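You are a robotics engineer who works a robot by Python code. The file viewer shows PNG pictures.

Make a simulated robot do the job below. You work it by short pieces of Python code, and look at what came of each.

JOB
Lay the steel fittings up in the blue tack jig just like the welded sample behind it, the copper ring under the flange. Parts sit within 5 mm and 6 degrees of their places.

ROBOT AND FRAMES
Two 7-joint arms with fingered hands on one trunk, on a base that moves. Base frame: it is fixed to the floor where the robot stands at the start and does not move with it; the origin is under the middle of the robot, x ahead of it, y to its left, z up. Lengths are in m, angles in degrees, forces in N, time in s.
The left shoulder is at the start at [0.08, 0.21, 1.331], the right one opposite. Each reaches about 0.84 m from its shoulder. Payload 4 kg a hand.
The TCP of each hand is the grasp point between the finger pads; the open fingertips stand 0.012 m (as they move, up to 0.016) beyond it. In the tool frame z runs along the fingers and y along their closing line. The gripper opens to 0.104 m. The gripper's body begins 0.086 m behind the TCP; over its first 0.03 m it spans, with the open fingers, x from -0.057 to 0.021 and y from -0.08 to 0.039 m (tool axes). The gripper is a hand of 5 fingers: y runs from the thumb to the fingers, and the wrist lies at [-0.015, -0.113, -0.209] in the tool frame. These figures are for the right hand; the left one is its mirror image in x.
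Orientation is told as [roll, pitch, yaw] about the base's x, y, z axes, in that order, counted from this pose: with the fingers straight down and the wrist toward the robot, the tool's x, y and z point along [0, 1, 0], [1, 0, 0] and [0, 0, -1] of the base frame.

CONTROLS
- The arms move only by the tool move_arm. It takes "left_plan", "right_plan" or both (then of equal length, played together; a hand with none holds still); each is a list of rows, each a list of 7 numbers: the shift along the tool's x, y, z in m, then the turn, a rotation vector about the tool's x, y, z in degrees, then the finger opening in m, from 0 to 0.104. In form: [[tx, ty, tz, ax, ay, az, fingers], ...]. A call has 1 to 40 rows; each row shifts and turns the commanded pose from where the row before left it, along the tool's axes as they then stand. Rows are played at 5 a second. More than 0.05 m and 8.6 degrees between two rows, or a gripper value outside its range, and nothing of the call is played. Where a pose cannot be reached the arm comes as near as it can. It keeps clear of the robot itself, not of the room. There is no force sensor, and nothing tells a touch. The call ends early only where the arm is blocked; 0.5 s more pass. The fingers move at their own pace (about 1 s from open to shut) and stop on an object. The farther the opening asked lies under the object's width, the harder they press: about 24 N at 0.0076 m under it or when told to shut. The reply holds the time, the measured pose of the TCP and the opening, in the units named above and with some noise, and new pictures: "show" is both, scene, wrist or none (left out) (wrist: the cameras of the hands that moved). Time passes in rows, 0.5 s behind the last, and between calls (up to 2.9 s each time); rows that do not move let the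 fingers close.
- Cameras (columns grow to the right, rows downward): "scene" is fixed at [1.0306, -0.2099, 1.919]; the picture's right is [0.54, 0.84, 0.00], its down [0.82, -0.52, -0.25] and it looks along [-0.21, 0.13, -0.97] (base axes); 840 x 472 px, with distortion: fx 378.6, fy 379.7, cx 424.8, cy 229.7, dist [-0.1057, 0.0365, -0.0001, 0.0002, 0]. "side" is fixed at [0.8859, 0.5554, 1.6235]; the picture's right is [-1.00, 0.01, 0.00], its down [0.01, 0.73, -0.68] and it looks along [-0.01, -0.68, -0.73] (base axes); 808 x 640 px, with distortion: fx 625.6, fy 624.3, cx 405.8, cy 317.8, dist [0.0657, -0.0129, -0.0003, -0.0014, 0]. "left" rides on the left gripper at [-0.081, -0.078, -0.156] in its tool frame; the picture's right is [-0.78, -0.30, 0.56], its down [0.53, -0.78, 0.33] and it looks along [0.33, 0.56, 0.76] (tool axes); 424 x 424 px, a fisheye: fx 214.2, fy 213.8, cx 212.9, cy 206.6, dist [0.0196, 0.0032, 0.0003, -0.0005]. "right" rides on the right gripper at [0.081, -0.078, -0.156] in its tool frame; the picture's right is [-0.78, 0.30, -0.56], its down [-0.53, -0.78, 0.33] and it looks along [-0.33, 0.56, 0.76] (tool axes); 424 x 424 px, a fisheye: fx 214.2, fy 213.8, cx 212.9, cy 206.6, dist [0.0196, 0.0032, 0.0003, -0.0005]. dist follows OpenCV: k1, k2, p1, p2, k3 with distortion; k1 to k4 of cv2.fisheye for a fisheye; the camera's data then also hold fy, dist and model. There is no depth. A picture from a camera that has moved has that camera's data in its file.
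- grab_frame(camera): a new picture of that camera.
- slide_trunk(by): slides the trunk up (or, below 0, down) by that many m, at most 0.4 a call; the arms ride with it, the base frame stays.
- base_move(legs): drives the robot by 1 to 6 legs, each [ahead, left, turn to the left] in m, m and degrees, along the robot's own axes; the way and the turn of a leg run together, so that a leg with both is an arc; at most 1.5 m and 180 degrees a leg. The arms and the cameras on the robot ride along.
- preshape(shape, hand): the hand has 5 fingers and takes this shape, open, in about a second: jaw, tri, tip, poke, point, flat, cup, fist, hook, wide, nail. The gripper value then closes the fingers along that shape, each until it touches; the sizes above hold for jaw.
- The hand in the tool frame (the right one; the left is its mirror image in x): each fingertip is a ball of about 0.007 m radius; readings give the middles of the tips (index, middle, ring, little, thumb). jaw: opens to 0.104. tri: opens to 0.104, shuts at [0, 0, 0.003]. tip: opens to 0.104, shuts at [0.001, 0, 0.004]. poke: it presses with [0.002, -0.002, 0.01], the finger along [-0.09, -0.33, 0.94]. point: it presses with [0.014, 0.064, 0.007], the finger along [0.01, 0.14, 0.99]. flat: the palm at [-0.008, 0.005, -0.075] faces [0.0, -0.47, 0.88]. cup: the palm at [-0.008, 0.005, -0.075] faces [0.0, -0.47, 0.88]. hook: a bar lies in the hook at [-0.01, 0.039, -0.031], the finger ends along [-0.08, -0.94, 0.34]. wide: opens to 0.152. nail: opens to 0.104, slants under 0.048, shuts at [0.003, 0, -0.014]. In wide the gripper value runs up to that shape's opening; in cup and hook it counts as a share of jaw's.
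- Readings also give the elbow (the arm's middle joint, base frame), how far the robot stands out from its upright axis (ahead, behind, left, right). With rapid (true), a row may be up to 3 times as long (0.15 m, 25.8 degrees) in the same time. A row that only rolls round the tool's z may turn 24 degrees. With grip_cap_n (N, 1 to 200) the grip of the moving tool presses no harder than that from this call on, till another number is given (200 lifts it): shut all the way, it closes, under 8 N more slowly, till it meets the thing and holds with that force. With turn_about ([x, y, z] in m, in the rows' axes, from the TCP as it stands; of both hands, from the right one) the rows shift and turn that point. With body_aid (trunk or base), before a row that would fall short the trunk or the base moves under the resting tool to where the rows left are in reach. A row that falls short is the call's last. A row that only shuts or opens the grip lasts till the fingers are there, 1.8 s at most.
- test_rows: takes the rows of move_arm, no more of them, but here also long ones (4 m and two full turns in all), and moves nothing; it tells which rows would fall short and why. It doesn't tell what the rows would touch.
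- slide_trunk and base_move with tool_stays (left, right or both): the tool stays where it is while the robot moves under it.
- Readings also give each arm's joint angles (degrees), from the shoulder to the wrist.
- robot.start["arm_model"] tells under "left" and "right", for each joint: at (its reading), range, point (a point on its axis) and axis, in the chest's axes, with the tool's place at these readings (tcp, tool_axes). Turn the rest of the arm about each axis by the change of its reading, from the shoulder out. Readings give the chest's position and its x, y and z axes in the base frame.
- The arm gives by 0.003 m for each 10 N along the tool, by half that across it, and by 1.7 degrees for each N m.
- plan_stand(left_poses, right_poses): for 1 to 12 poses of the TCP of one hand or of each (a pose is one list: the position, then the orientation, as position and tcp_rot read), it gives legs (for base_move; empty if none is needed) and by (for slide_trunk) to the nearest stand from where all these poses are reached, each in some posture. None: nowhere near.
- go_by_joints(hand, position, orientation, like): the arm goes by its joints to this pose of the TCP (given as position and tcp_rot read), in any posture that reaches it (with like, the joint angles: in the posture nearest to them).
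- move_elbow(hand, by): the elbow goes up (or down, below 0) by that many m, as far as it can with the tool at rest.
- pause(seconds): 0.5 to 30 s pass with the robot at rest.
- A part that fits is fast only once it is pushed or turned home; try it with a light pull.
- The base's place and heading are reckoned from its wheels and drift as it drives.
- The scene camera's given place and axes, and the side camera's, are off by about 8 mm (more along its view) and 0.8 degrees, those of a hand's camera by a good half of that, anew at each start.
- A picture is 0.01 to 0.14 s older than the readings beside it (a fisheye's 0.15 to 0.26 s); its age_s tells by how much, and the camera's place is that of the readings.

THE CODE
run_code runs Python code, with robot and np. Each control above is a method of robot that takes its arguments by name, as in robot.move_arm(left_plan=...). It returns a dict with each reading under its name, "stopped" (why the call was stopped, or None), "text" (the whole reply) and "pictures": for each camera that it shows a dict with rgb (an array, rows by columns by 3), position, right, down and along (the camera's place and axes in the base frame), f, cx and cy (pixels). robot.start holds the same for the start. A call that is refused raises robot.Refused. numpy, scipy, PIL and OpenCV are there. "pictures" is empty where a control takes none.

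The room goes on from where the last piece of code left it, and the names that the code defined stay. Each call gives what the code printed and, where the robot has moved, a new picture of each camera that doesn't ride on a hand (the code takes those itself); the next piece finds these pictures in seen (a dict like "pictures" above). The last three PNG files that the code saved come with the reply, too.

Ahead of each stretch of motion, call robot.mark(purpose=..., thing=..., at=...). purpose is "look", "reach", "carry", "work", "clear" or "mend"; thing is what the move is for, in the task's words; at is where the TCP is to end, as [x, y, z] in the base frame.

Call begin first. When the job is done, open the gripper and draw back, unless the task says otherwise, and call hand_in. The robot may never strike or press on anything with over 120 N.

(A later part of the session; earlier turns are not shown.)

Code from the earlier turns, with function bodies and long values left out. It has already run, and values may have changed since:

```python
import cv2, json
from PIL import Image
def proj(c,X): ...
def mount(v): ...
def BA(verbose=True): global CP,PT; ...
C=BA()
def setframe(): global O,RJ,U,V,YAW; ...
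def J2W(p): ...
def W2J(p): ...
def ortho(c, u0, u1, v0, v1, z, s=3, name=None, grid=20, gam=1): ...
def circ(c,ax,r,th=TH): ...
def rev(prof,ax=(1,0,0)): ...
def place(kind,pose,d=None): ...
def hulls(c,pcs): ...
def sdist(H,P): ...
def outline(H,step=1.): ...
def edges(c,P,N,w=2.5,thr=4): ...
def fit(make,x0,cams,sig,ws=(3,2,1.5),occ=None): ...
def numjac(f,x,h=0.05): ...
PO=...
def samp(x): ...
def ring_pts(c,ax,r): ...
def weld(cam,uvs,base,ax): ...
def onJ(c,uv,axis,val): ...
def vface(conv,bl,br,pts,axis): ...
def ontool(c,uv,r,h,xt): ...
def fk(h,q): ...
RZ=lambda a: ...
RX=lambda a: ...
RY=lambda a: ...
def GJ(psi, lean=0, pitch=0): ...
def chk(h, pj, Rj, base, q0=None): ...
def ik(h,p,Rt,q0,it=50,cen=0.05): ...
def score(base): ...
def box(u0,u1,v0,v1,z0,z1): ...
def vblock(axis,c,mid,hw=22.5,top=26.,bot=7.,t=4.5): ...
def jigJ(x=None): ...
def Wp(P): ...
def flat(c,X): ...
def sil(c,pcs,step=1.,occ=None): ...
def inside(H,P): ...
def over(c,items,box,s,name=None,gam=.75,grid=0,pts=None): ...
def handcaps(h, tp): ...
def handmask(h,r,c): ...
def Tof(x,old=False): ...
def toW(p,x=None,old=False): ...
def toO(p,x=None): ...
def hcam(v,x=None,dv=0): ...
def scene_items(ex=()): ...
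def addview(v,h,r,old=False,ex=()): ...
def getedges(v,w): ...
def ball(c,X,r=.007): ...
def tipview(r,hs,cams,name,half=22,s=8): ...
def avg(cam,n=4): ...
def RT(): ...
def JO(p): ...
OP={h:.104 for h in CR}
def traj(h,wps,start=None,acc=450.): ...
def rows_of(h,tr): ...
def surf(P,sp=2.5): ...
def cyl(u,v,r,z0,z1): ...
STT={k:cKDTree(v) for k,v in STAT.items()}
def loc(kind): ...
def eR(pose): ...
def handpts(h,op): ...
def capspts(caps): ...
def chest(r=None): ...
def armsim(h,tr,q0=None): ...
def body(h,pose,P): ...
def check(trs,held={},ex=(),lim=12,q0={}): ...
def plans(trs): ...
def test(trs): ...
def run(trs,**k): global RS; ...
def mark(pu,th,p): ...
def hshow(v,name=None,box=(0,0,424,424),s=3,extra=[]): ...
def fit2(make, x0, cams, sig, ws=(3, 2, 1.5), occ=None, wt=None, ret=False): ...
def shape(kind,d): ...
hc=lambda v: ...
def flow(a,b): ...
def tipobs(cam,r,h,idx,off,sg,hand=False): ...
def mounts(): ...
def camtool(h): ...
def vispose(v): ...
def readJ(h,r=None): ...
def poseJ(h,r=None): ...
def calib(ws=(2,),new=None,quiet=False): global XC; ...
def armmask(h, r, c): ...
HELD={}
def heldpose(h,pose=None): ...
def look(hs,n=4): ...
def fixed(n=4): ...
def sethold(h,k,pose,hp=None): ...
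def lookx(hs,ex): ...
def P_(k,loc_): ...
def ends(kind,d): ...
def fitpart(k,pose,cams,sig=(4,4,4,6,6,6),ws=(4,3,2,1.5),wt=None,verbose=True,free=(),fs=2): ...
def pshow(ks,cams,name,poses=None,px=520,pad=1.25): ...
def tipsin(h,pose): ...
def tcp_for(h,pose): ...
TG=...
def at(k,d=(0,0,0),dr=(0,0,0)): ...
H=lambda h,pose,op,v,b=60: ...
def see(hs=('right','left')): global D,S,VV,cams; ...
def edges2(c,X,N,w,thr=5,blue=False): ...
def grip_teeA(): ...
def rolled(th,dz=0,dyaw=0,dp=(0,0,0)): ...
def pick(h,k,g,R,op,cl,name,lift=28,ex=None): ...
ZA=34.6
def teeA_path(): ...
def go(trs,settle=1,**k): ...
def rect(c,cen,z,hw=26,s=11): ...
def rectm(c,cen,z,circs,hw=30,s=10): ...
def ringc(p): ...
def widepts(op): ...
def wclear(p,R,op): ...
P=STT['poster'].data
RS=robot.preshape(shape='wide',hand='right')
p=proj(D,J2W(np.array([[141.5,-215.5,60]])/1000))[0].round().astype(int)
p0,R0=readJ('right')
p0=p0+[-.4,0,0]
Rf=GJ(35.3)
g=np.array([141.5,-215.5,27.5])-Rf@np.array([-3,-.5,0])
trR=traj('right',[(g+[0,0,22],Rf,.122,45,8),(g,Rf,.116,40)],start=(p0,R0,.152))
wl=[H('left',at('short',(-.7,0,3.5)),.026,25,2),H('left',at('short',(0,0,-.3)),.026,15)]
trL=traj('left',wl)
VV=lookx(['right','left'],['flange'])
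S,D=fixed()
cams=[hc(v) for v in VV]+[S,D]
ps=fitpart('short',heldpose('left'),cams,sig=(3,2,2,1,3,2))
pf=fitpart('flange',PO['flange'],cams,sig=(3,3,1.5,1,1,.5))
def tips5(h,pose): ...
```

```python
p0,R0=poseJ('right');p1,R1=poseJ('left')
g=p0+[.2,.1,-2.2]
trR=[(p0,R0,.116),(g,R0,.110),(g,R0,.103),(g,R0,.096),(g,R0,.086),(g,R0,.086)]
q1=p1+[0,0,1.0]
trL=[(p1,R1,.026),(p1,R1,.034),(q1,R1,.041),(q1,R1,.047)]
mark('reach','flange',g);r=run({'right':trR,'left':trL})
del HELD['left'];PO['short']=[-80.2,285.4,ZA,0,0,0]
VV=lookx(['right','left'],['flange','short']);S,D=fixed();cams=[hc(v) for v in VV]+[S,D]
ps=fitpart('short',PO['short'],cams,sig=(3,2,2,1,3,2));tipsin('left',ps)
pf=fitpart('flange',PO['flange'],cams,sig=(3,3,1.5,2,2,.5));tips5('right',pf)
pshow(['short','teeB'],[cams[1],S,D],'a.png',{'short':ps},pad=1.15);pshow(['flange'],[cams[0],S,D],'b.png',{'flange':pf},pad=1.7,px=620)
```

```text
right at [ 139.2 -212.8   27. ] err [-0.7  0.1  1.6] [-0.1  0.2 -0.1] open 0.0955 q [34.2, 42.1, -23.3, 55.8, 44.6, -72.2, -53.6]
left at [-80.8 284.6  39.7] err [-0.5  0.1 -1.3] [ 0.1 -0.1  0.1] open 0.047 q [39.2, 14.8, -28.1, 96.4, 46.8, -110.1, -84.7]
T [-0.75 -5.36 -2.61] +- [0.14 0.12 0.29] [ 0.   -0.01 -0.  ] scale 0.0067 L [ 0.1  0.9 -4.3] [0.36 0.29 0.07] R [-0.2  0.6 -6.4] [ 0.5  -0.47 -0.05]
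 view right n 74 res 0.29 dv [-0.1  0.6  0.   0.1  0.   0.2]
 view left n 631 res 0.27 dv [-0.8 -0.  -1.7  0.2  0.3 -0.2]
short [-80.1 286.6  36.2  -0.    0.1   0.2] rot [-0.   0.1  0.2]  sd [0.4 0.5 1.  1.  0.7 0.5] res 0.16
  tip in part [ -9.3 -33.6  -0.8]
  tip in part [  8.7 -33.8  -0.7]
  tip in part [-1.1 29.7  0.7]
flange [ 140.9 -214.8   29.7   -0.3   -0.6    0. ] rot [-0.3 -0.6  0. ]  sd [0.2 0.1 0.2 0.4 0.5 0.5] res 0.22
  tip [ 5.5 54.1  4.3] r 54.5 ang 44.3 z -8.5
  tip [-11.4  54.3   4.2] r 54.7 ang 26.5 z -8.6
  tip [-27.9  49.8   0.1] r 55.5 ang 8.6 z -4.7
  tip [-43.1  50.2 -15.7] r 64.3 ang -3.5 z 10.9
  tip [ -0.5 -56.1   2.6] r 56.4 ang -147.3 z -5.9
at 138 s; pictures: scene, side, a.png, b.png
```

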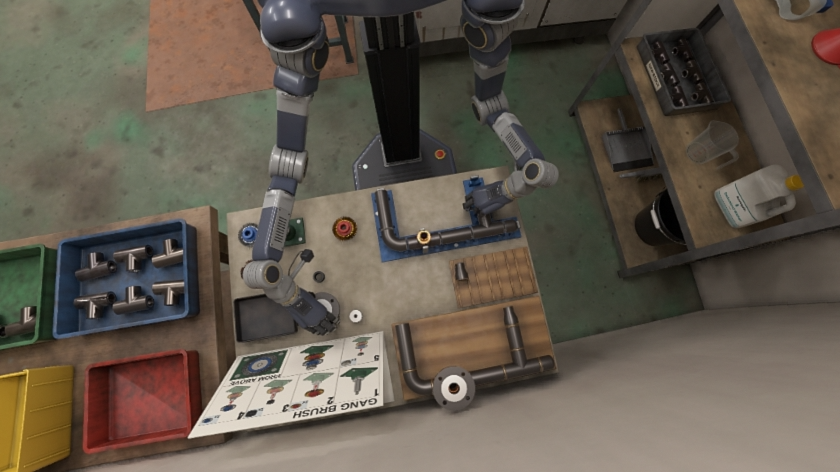

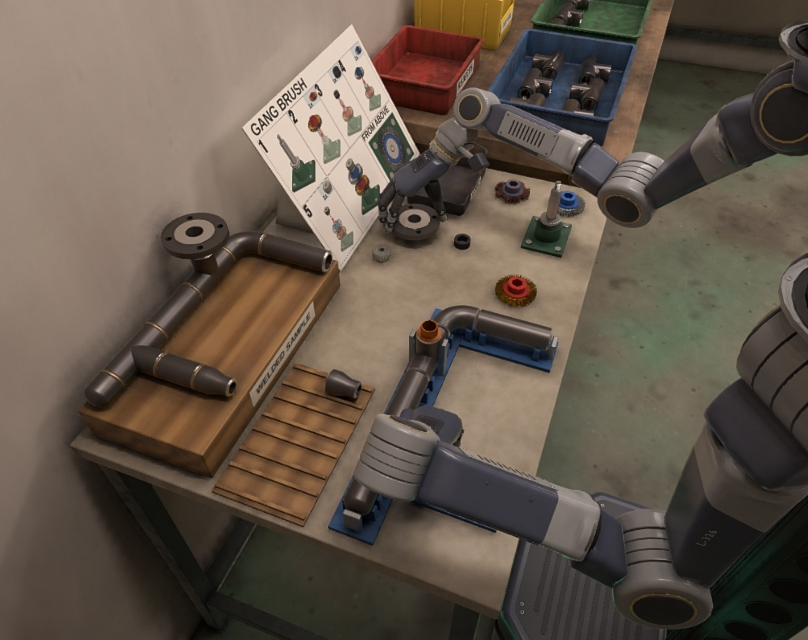

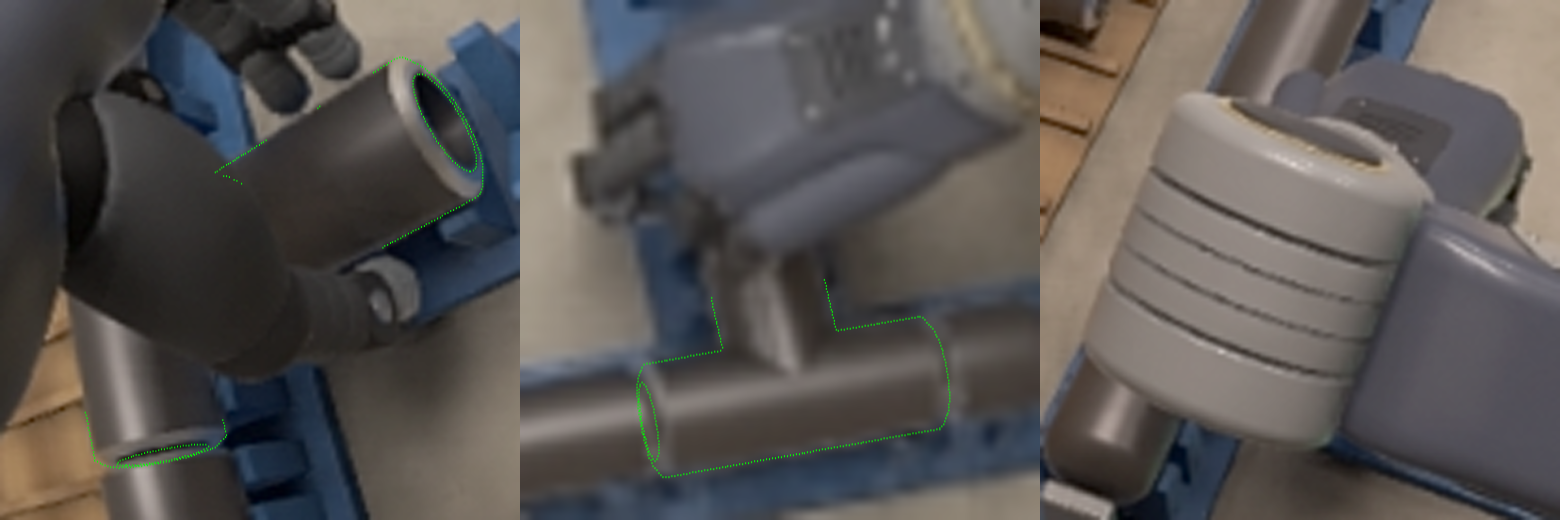

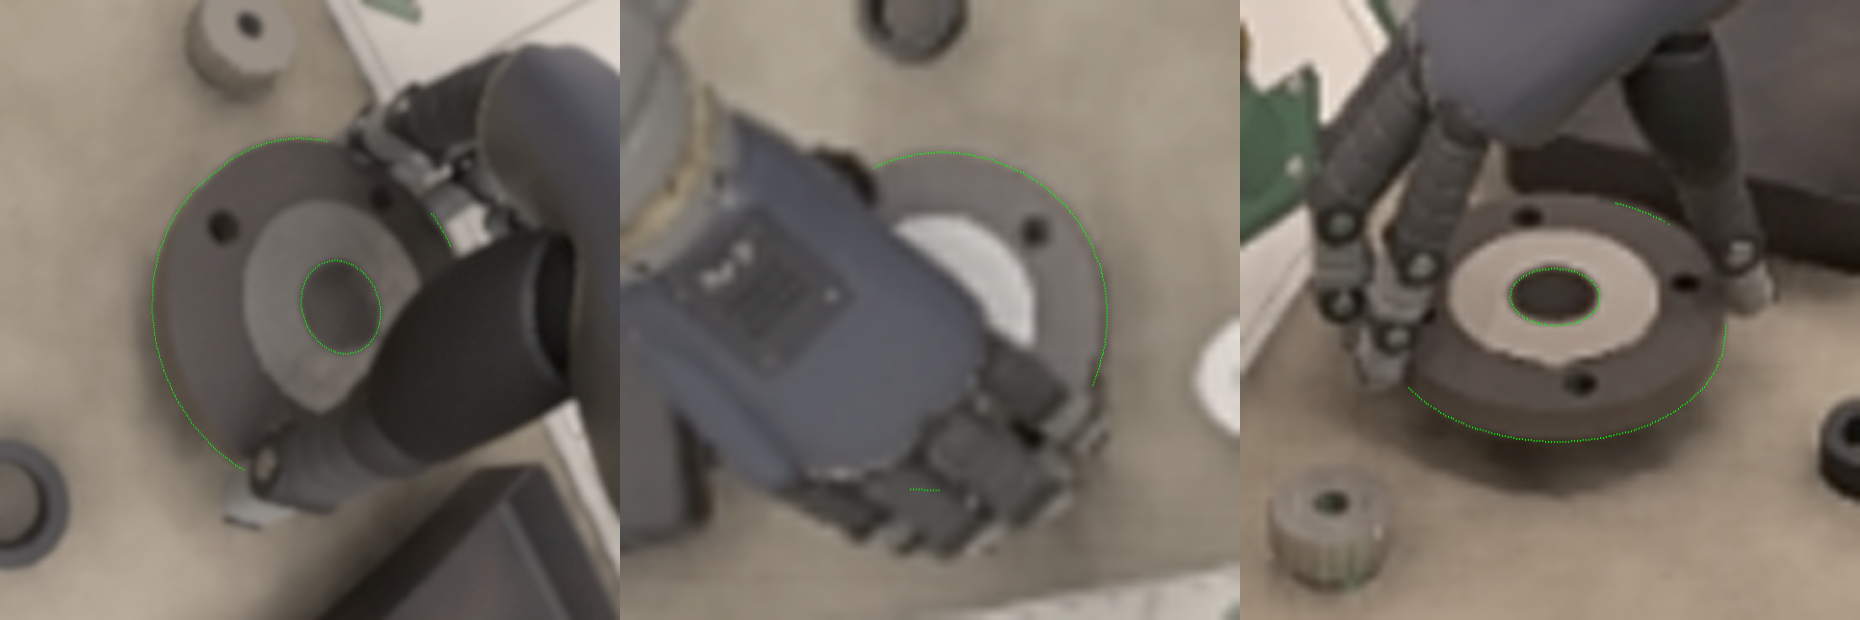

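```python
PO['flange']=[141.1,-215.1,29.9,0,0,0];sethold('right','flange',PO['flange'])
p1,R1=poseJ('left')
gd=P_('red',[-2.7,0,0])+[0,0,3.0];pd=np.array([-136.2+2.7,285.4,ZA+3.0]);print(gd)
for psi,psi2 in((-95,-95),(-95,-101),(-95,-90)):
    Rl=GJ(psi);R2=GJ(psi2)
    w=[(p1+[0,0,45],R1,.047,110,25),(gd+[-20,10,85],Rl,.046,210,35),(gd,Rl,.046,200,0),(gd+[0,5,72],Rl,.03,200,30),(pd+[0,0,52],R2,.03,210,25),(pd,R2,.03,200,0),(pd+[0,0,50],R2,.04,200,0)]
    tr=traj('left',w,acc=2000);print(len(tr),robot.test_rows(**plans({'left':tr})[0])['text'].split('\n')[0])
check({'left':tr},ex=['red'])
```

```text
[105.39957233 189.10942332  19.6471215 ]
21 every row is in reach
21 every row is in reach
21 every row is in reach
left 20 rows; ik err 0.0 margin 6 q [  81.   60. -100.  111.   91.  -73.  -62.] elbow [-363.  573.  274.] {'jig': (5.2, 'mid1', 0), 'teeB': (5.7, 'ring2', 0), 'short': (2.1, 'th1', 0), 'rack': (9.9, 'mid1', 9)}
arm-arm (307, 'mid3', 'idx3', 9)
at 138 s; pictures: scene, side
```

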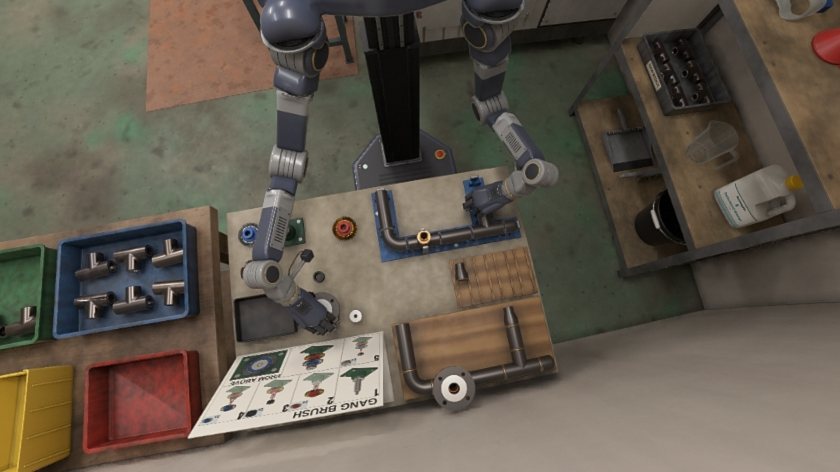

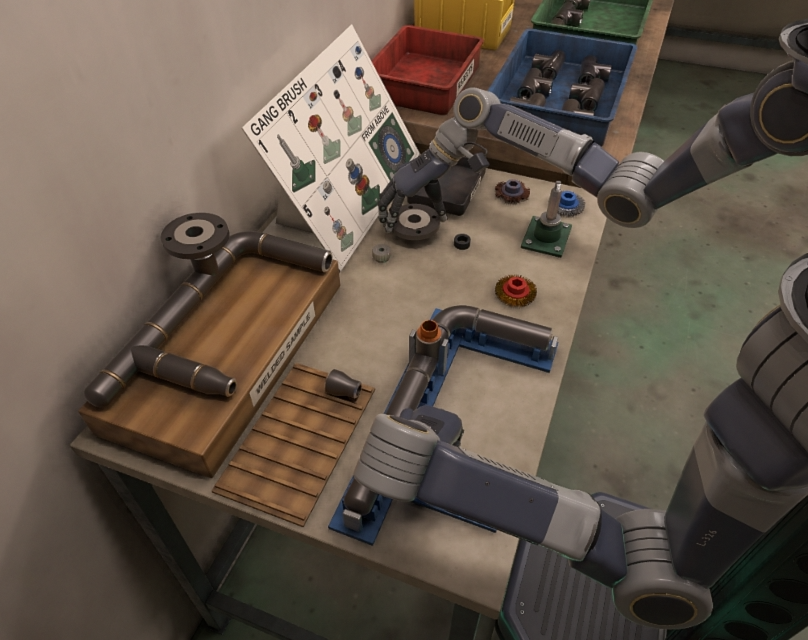

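```python
Rl=GJ(-95)
w=[(p1+[0,0,48],R1,.047,110,25),(gd+[-14,8,82],Rl,.045,200,32),(gd+[0,0,33],Rl,.044,100)]
trL=traj('left',w);check({'left':trL})
mark('reach','reducer',w[-1][0]);r=go({'left':trL},settle=2)
see(['left'])
pd_=fitpart('red',PO['red'],cams,sig=(3,3,1.5,1,3,3));tipsin('left',pd_)
ps=fitpart('short',PO['short'],cams,sig=(3,2,2,1,3,2))
pshow(['red'],cams,'a.png',{'red':pd_},pad=1.6);pshow(['short','teeB'],cams,'b.png',{'short':ps},pad=1.15)
```

```text
left 11 rows; ik err 0.0 margin 6 q [ 21.  62. -67.  46.  91. -77. -80.] elbow [-145.  421.  273.] {'jig': (5.2, 'mid1', 0), 'teeB': (5.7, 'ring2', 0), 'short': (2.1, 'th1', 0)}
arm-arm (308, 'mid3', 'idx3', 11)
left at [107.2 186.8  50.6] err [ 1.8 -2.3 -2. ] [0.  0.1 0.1] open 0.0445 q [9.3, 51.7, -27.0, 45.2, 57.6, -89.9, -84.3]
T [-0.75 -5.36 -2.61] +- [0.14 0.12 0.29] [ 0.01 -0.01 -0.  ] scale 0.0067 L [ 0.1  0.8 -4.4] [0.36 0.29 0.07] R [-0.2  0.6 -6.4] [ 0.5  -0.47 -0.05]
 view left n 1011 res 0.29 dv [ 0.1 -0.2 -0.5  0.1 -0.4 -0.1]
red [102.9 188.   17.1   0.    0.8 178.7] rot [-0.   0.2 -1.5]  sd [0.3 0.6 1.2 1.  1.2 0.7] res 0.22
  tip in part [ 6.4 29.9 31.2]
  tip in part [-11.   30.6  30.2]
  tip in part [ -6.2 -29.6  31.5]
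short [-83.  285.5  33.4  -0.    1.1   0.6] rot [-0.   1.1  0.6]  sd [1.5 0.4 0.8 1.  2.3 1.2] res 0.24
at 141 s; pictures: scene, side, a.png, b.png
```

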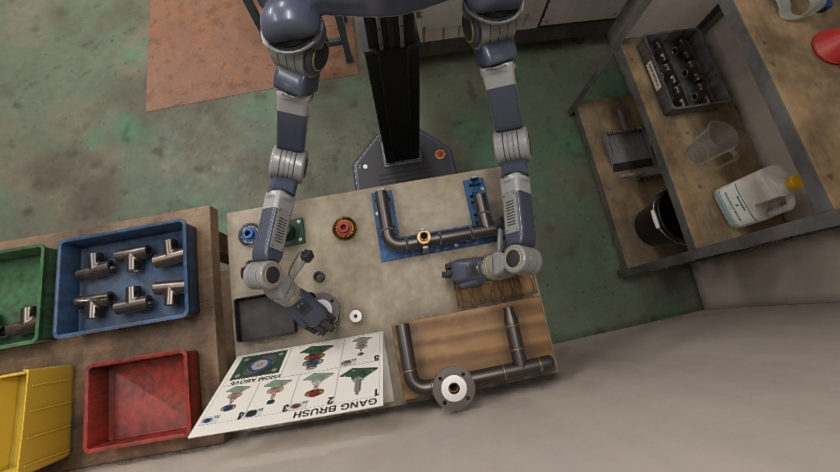

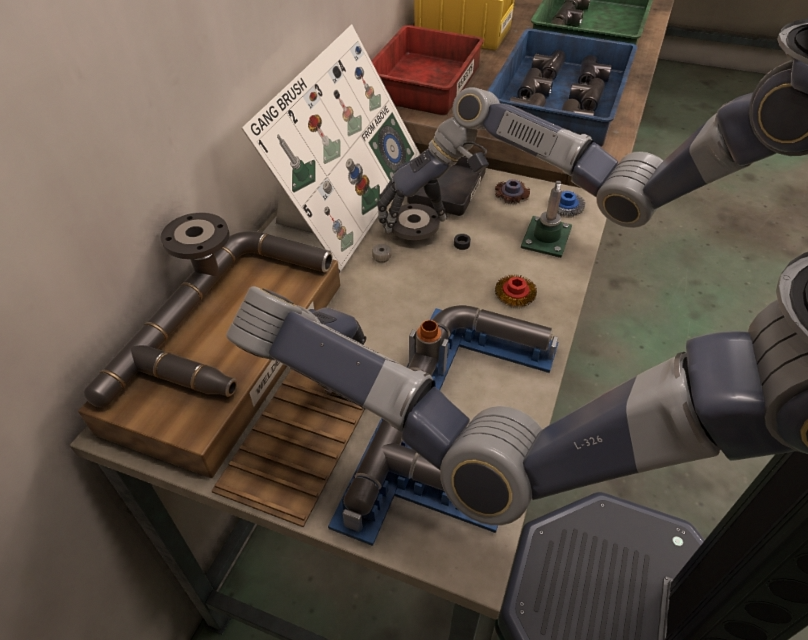

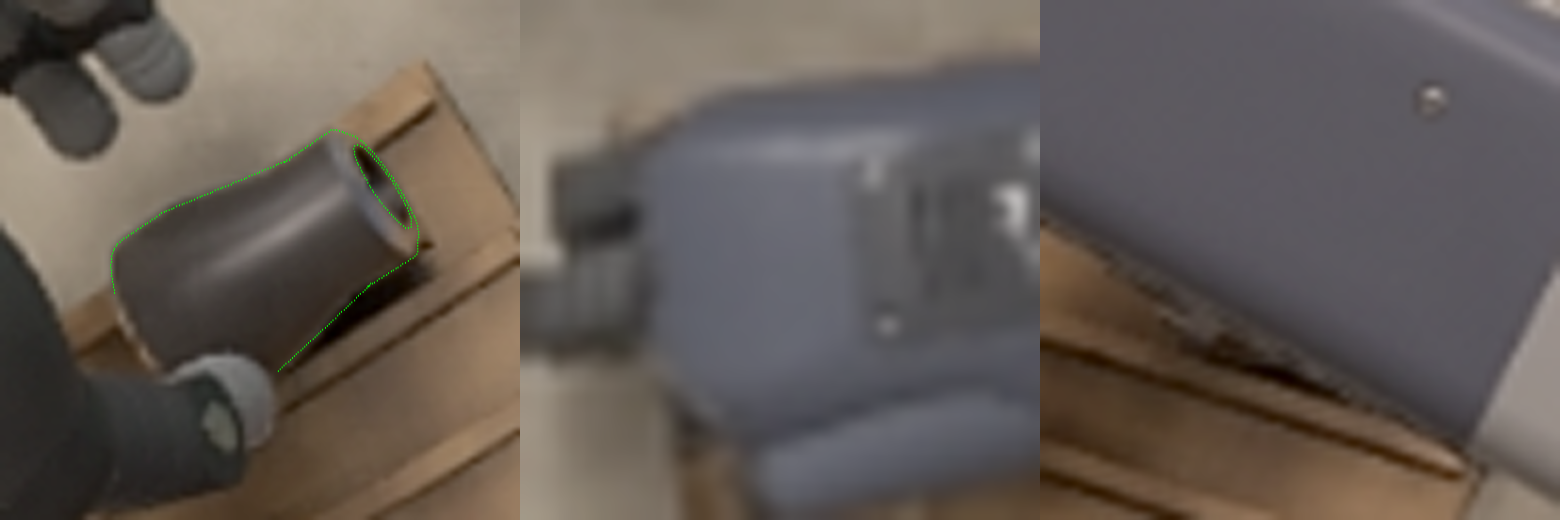

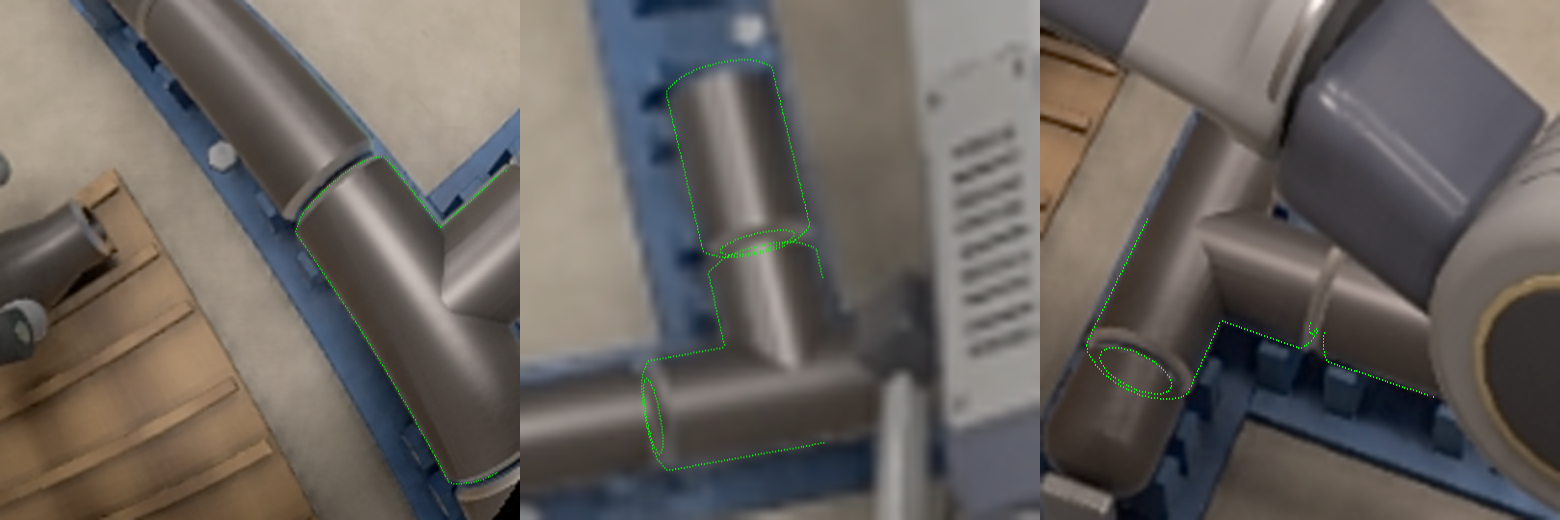

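```python
PO['red']=[102.8,188.4,16.8,0,.8,179.2]
gd=P_('red',[-2.4,0,0])+[0,0,3.4];Rl=GJ(-96)
r=pick('left','red',gd,Rl,.043,.018,'reducer')
VV=lookx(['left'],['red']);S,D=fixed();cams=[hc(v) for v in VV]+[S,D]
pd_=fitpart('red',PO['red'],cams,sig=(3,3,1.5,1,4,5));tipsin('left',pd_)
pshow(['red'],[cams[0]],'a.png',{'red':pd_},pad=1.8,px=700)
```

```text
left 4 rows; ik err 0.0 margin 26 q [ 13.  54. -43.  41.  70. -83. -87.] elbow [-158.  378.  233.] {'red': (2.2, 'th1', 4), 'rack': (7.4, 'mid1', 4)}
arm-arm (305, 'mid3', 'idx3', 0)
left at [105.2 188.8  18.9] err [ 0.   0.5 -1.3] [ 0.  -0.1  0.3] open 0.0275 q [8.5, 50.8, -27.0, 40.3, 57.5, -86.6, -89.0]
T [-0.75 -5.36 -2.61] +- [0.13 0.12 0.29] [ 0.01 -0.01 -0.  ] scale 0.0066 L [ 0.1  0.8 -4.4] [0.37 0.29 0.07] R [-0.2  0.6 -6.4] [ 0.5  -0.47 -0.05]
 view left n 879 res 0.31 dv [-0.2 -0.9  0.  -0.4  0.4  0.7]
red [ 103.7  187.3   16.6   -0.     0.6 -180. ] rot [0.  0.2 0.8]  sd [0.4 0.8 1.3 1.  1.1 0.8] res 0.16
  tip in part [ 8.6 16.9 -0.1]
  tip in part [-7.9 23.7 -2.2]
  tip in part [ -2.6 -22.8  -0.5]
at 143 s; pictures: scene, side, a.png
```

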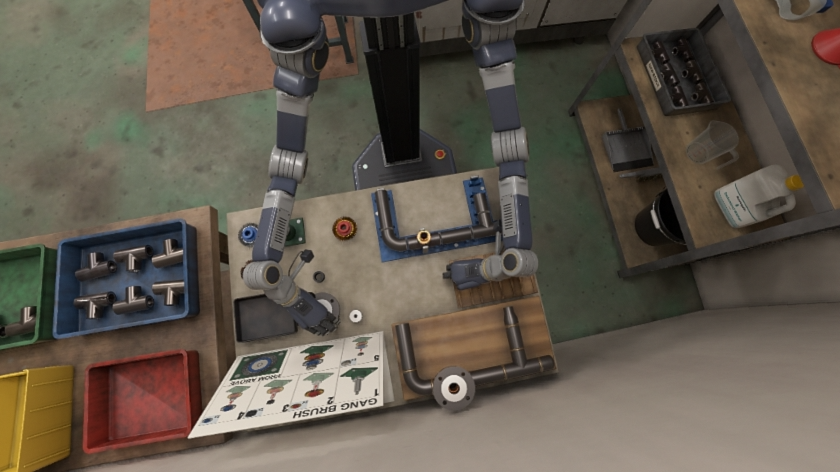

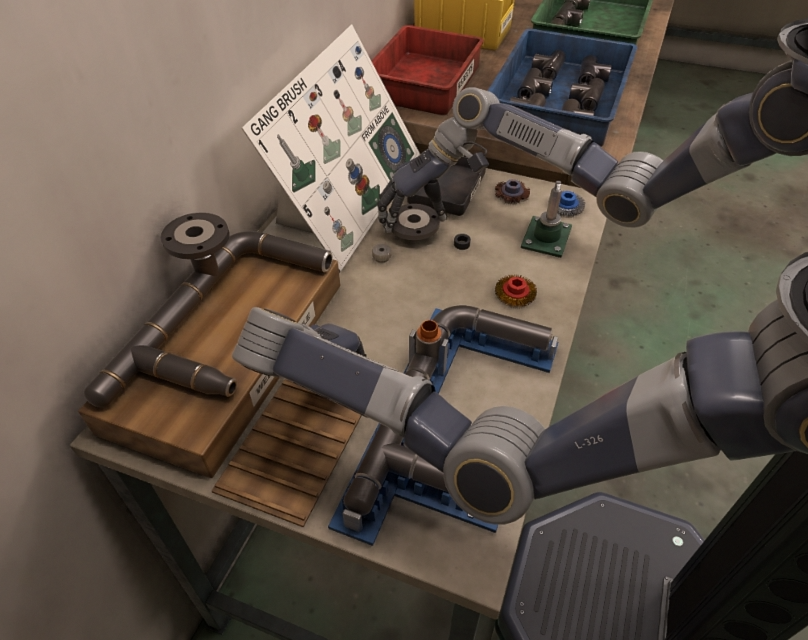

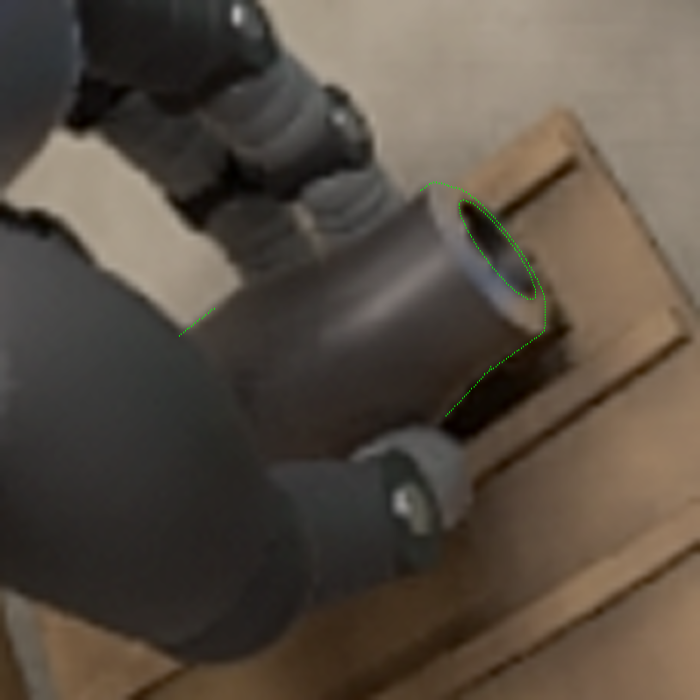

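```python
PO['red']=[103.6,187.6,16.7,0,.6,180];sethold('left','red',PO['red'])
p0,R0=poseJ('right');p1,R1=poseJ('left')
trR=traj('right',[(p0+[0,0,11],R0,.086,14)]);trL=traj('left',[(p1+[0,0,8],R1,.018,35,4),(p1+[-2,2,40],R1,.018,80)])
mark('carry','flange',p0+[0,0,11]);r=go({'right':trR,'left':trL},settle=2)
see()
pf=fitpart('flange',heldpose('right'),cams,sig=(3,3,3,4,4,.5));print(heldpose('right').round(1));tips5('right',pf)
pd_=fitpart('red',heldpose('left'),cams,sig=(2,2,2,1,4,4));print(heldpose('left').round(1));tipsin('left',pd_)
pshow(['flange'],[cams[0],S,D],'a.png',{'flange':pf},pad=1.7,px=620);pshow(['red'],[cams[1],cams[0]],'b.png',{'red':pd_},pad=1.8,px=500)
```

```text
right at [ 140.8 -212.1   36.5] err [ 1.1  0.  -1.7] [ 0.  -0.2 -0.1] open 0.088 q [34.4, 42.5, -23.3, 57.4, 44.7, -73.7, -53.0]
left at [103.4 190.3  60.4] err [ 0.3 -0.6  1.3] [-0.  0. -0.] open 0.0263 q [10.8, 51.8, -28.6, 47.5, 59.0, -91.6, -83.6]
T [-0.73 -5.36 -2.62] +- [0.13 0.12 0.29] [ 0.01 -0.01 -0.  ] scale 0.0066 L [ 0.1  0.8 -4.3] [0.37 0.29 0.07] R [-0.2  0.6 -6.4] [ 0.5  -0.47 -0.04]
 view right n 81 res 0.39 dv [-0.2  1.  -0.   0.2  0.1  0.4]
 view left n 959 res 0.3 dv [-0.8 -0.9 -0.2  0.   0.4  0.3]
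flange [ 140.8 -215.3   43.2    8.8   -2.4    0.3] rot [ 8.9 -2.1 -0. ]  sd [0.5 0.9 0.7 0.8 1.  0.5] res 0.58
[ 143.2 -214.2   40.9   -0.1   -0.2    0.5]
  tip [ 6.3 50.3  4.5] r 51.5 ang 43.8 z -18.0
  tip [-11.2  50.3   3.2] r 52.2 ang 24.6 z -15.0
  tip [-26.3  50.3   1.2] r 57.1 ang 9.9 z -11.5
  tip [-43.1  50.2 -15.7] r 66.6 ang -1.1 z 6.9
  tip [  0.  -53.4   2.8] r 51.7 ang -147.1 z -3.0
red [102.7 191.2  56.8  -0.    0.8 176.5] rot [ 0.  -0.3 -3.5]  sd [0.4 0.8 1.4 1.  1.  0.8] res 0.17
[ 101.7  191.1   58.4   -0.     0.5 -180. ]
  tip in part [ 8.4 16.9 -0. ]
  tip in part [-7.9 21.8 -0.6]
  tip in part [ -2.  -22.9   0. ]
at 146 s; pictures: scene, side, a.png, b.png
```

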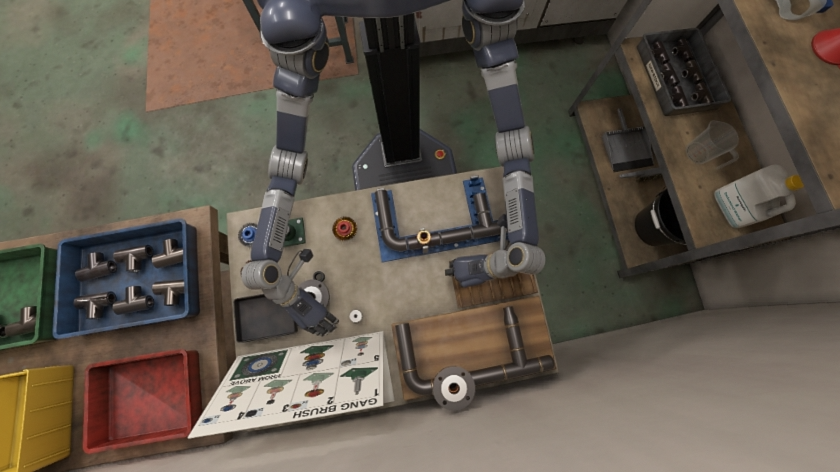

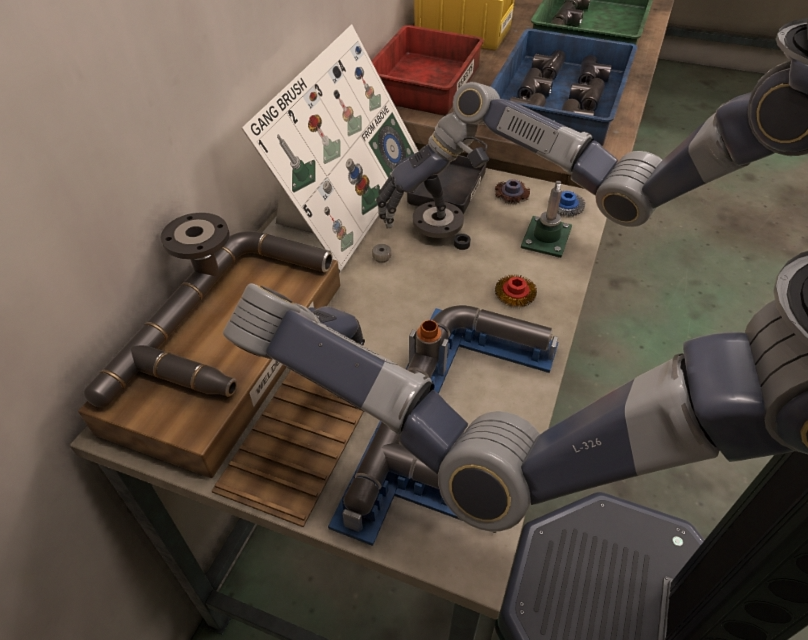

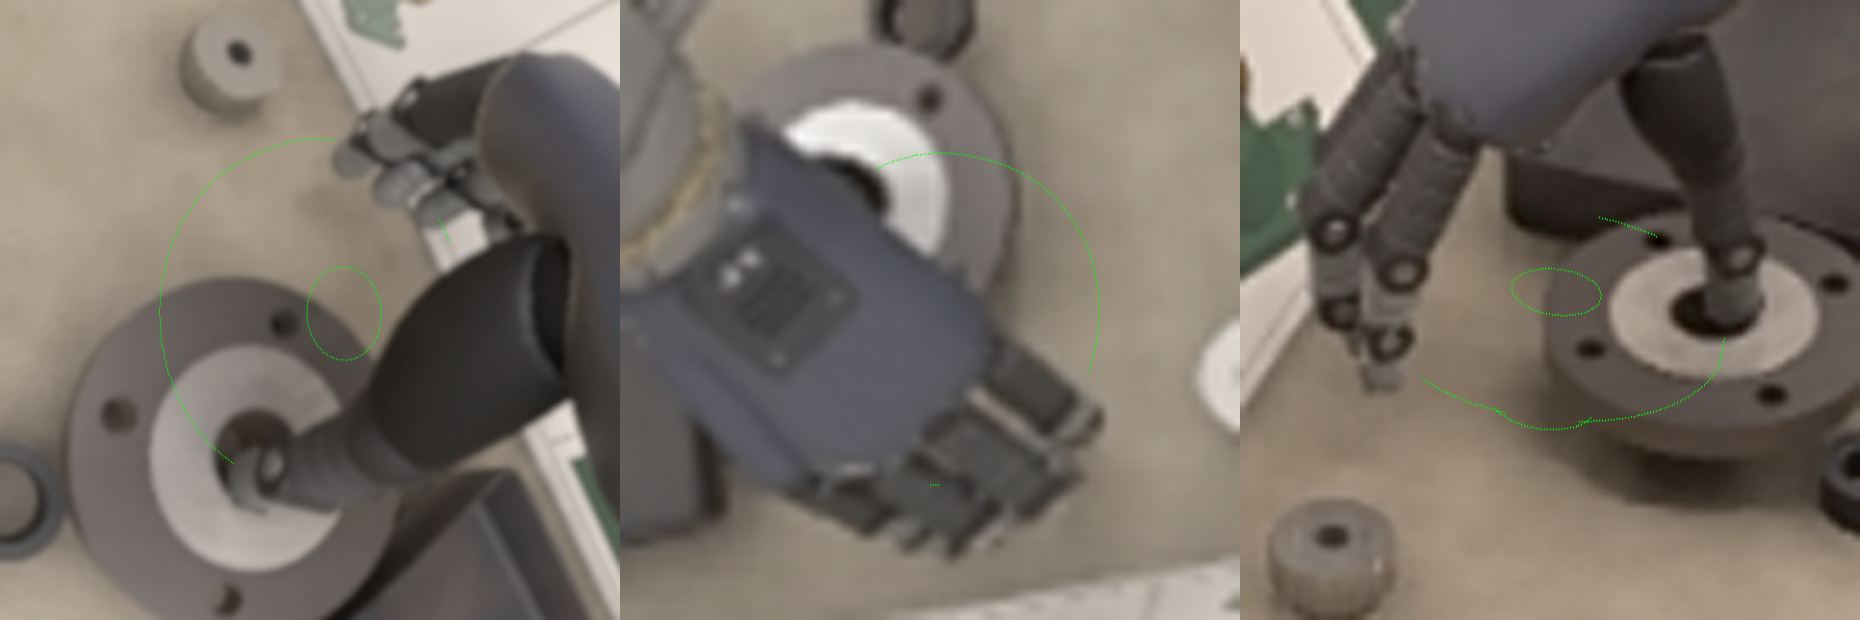

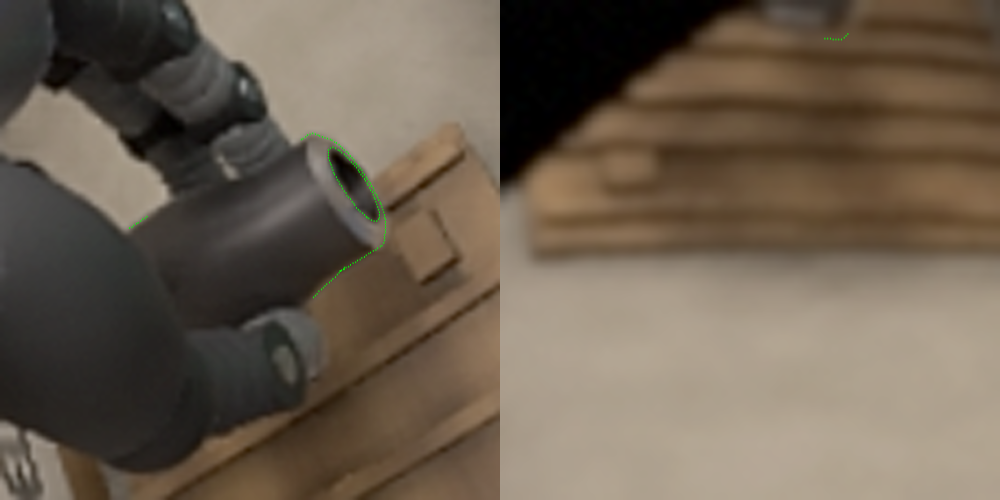

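```python
del HELD['right']
PO['flange']=[96,-243,30,0,0,0]
pf=fitpart('flange',PO['flange'],[cams[0],S,D],sig=(8,8,1.5,1,1,.5),ws=(7,5,3,2,1.5));tips5('right',pf)
def holes(c,pf,rb=39.5):
    a=np.arange(0,360,.5);out=[]
    R=eR(pf);X=np.array(pf[:3])+np.c_[rb*np.cos(np.radians(a)),rb*np.sin(np.radians(a)),np.full(len(a),-1.5)]@R.T
    p=proj(c,J2W(X/1000)).astype(np.float32);g=cv2.remap(c['rgb'].astype(np.float32).mean(2),p[None,:,0],p[None,:,1],cv2.INTER_CUBIC)[0]
    from scipy.ndimage import gaussian_filter1d as gf_,median_filter as mf
    d=gf_(mf(g,90,mode='wrap')-g,6,mode='wrap')
    for i in range(len(a)):
        if d[i]>8 and d[i]>=d[i-1] and d[i]>d[(i+1)%len(a)]: out.append((a[i],round((a[i]+pf[5])%90,1),round(float(d[i]))))
    return out
for c in(cams[0],S,D):print(holes(c,pf))
pshow(['flange'],[cams[0],S,D],'a.png',{'flange':pf},pad=1.7,px=620)
ims=[]
for nm,c,bx in(('S',S,(225,250,375,350)),('D',D,(365,145,515,275))):
    a=C[nm]['rgb'][bx[1]:bx[3],bx[0]:bx[2]];b=c['rgb'][bx[1]:bx[3],bx[0]:bx[2]];d=np.clip(np.abs(a.astype(int)-b)*4,0,255).astype(np.uint8)
    ims.append(cv2.resize(np.hstack([a,b,d]),None,fx=4,fy=4,interpolation=cv2.INTER_CUBIC))
Image.fromarray(np.vstack(ims)).save('b.png')
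```

```text
flange [ 102.3 -237.4   31.9   -0.9   -0.     0. ] rot [-0.9 -0.   0. ]  sd [0.2 0.1 0.2 0.4 0.5 0.5] res 0.23
  tip [ 6.3 50.3  4.5] r 97.0 ang 38.4 z 1.4
  tip [-11.2  50.3   3.2] r 97.8 ang 28.1 z 2.4
  tip [-26.3  50.3   1.2] r 100.9 ang 19.6 z 4.2
  tip [-43.1  50.2 -15.7] r 106.7 ang 10.7 z 20.9
  tip [  0.  -53.4   2.8] r 7.1 ang -128.7 z 2.1
[(np.float64(44.5), np.float64(44.5), 25), (np.float64(134.0), np.float64(44.0), 41), (np.float64(226.5), np.float64(46.5), 37), (np.float64(347.5), np.float64(77.5), 13)]
[(np.float64(45.0), np.float64(45.0), 11), (np.float64(136.5), np.float64(46.5), 54), (np.float64(227.0), np.float64(47.0), 27), (np.float64(278.5), np.float64(8.5), 15)]
[(np.float64(46.5), np.float64(46.5), 37), (np.float64(136.0), np.float64(46.0), 46), (np.float64(220.5), np.float64(40.5), 49), (np.float64(289.5), np.float64(19.5), 9), (np.float64(314.5), np.float64(44.5), 24)]
at 146 s; pictures: a.png, b.png
```

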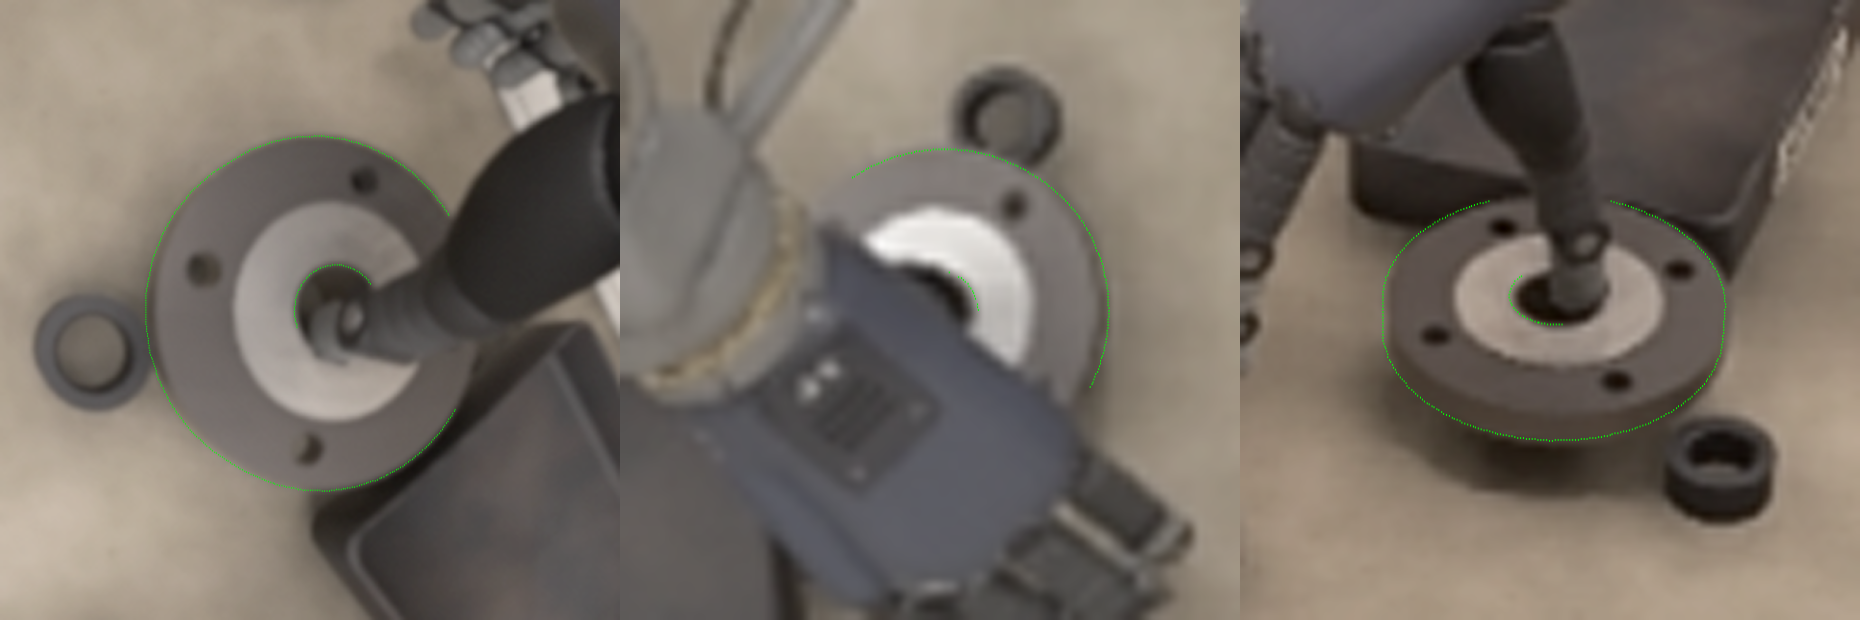

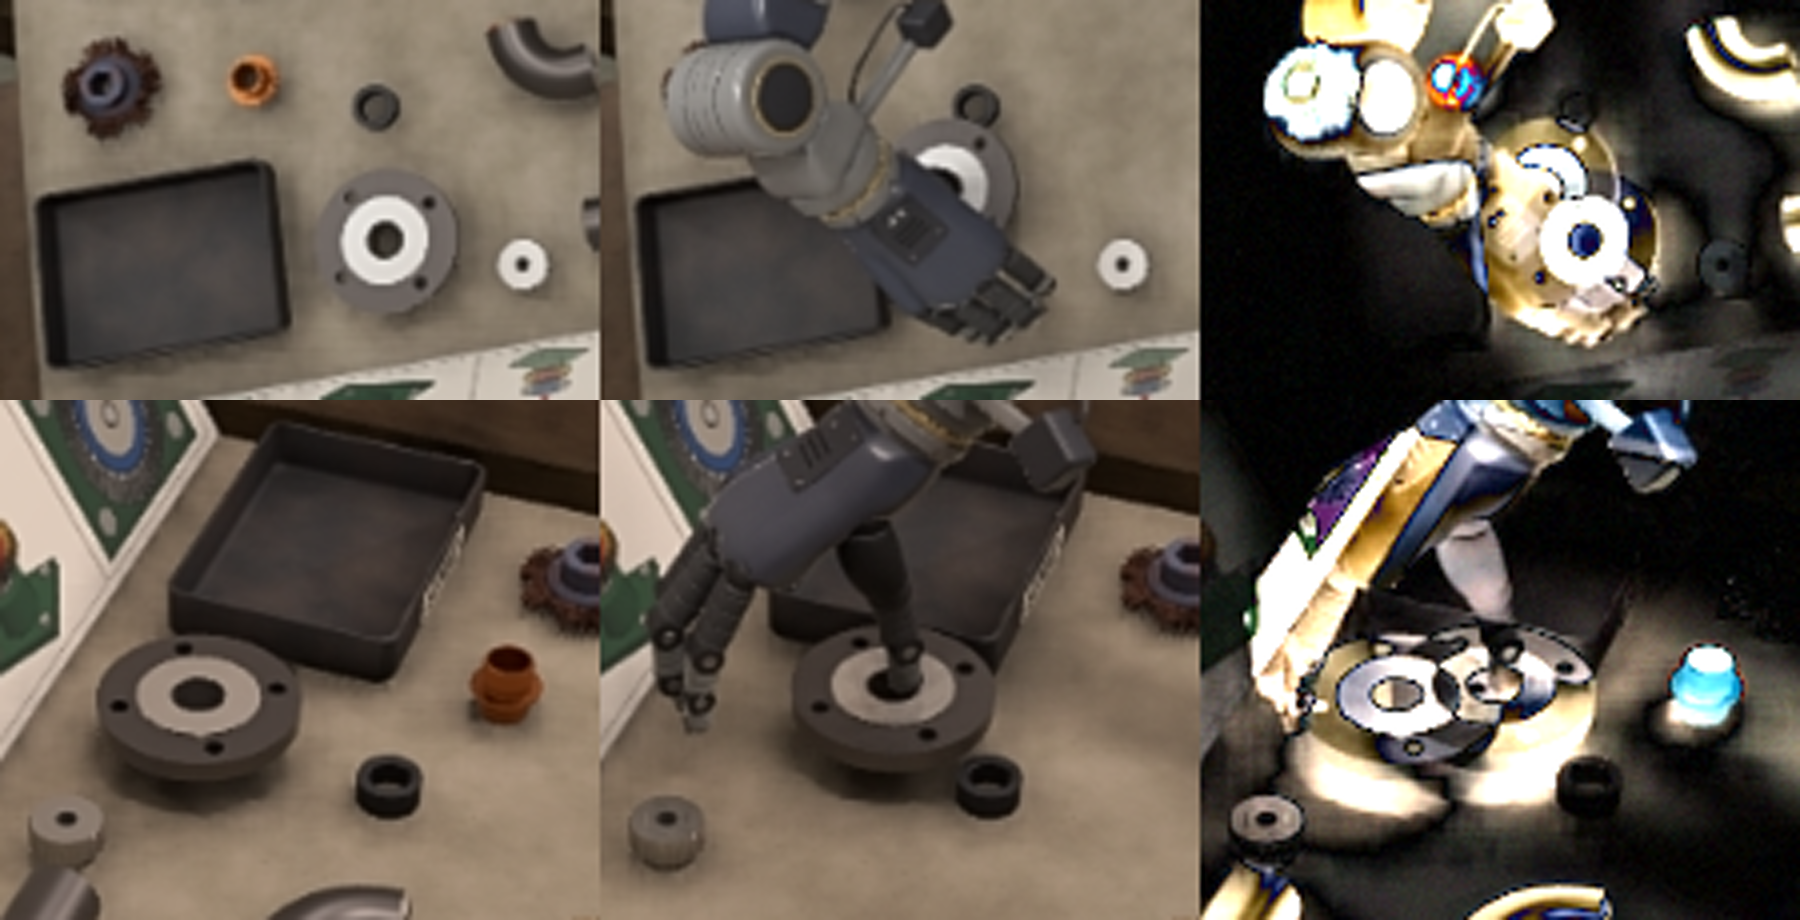

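```python
VV=lookx(['right','left'],['flange']);S,D=fixed();cams=[hc(v) for v in VV]+[S,D]
pf=fitpart('flange',pf,[cams[0],S,D],sig=(3,3,2,2,2,.5));tips5('right',pf)
PO['flange']=[pf[0],pf[1],30.2,0,0,0]
sethold('left','red',[102.5,191.2,57.3,0,.7,176.6])
p0,R0=poseJ('right');p1,R1=poseJ('left')
Rf=GJ(35.3,0,4.3);e=np.array([np.cos(np.radians(35.3)),np.sin(np.radians(35.3)),0])
gf=np.array(PO['flange'][:3])+e*31.4+Rf[:,0]*(-.4)+[0,0,-3.7]
trR=traj('right',[(p0+[0,0,11],R0,.086,40,5),(gf+[0,0,18],Rf,.050,45,3),(gf+[0,0,14.5],Rf,.048,25)])
TG['red']=[-136.4,285.4,ZA,0,0,180]
wl=[H('left',[80,200,92,0,0,178],.018,130,30),H('left',at('red',(8,-6,56)),.018,170,30),H('left',at('red',(-3,0,36)),.018,90,8),H('left',at('red',(-2.5,0,19)),.018,50)]
trL=traj('left',wl)
n=max(len(trR),len(trL));trR+=[trR[-1]]*(n-len(trR));trL+=[trL[-1]]*(n-len(trL))
check({'left':trL},held=HELD,lim=20);test({'right':trR,'left':trL})
```

```text
T [-0.72 -5.36 -2.62] +- [0.13 0.12 0.29] [ 0.01 -0.01 -0.  ] scale 0.0065 L [ 0.   0.8 -4.3] [0.37 0.29 0.07] R [-0.2  0.6 -6.4] [ 0.49 -0.47 -0.04]
 view right n 81 res 0.38 dv [-0.2  1.  -0.1  0.2  0.1  0.4]
 view left n 956 res 0.29 dv [-0.8 -0.9 -0.2  0.   0.4  0.3]
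flange [ 102.1 -237.4   31.7   -1.3   -0.1   -0. ] rot [-0.4 -0.1 -0. ]  sd [0.2 0.1 0.2 0.4 0.5 0.5] res 0.22
  tip [ 6.3 50.3  4.5] r 97.2 ang 38.4 z 1.9
  tip [-11.2  50.3   3.2] r 97.9 ang 28.1 z 2.8
  tip [-26.3  50.3   1.2] r 101.1 ang 19.6 z 4.5
  tip [-43.1  50.2 -15.7] r 106.9 ang 10.6 z 21.0
  tip [  0.  -53.4   2.8] r 6.9 ang -128.0 z 2.2
left 13 rows; ik err 0.0 margin 24 q [  82.   58. -105.  109.   89.  -71.  -67.] elbow [-363.  570.  269.] {'held-short': (4.0, 13), 'short': (13.0, 'mid1', 13), 'held-jig': (8.7, 13), 'jig': (17.9, 'idx1', 13)}
arm-arm (316, 'upper', 'upper', 0)
every row is in reach
left fingertips at the last pose, as now bent (base frame): [[0.764, 0.138, 0.878], [0.778, 0.128, 0.878], [0.805, 0.145, 0.948], [0.817, 0.142, 0.953], [0.79, 0.172, 0.879]]
right fingertips at the last pose, as now bent (base frame): [[0.879, -0.403, 0.86], [0.882, -0.42, 0.86], [0.886, -0.435, 0.863], [0.891, -0.451, 0.879], [0.778, -0.432, 0.868]]
at 146 s; pictures: scene, side
```

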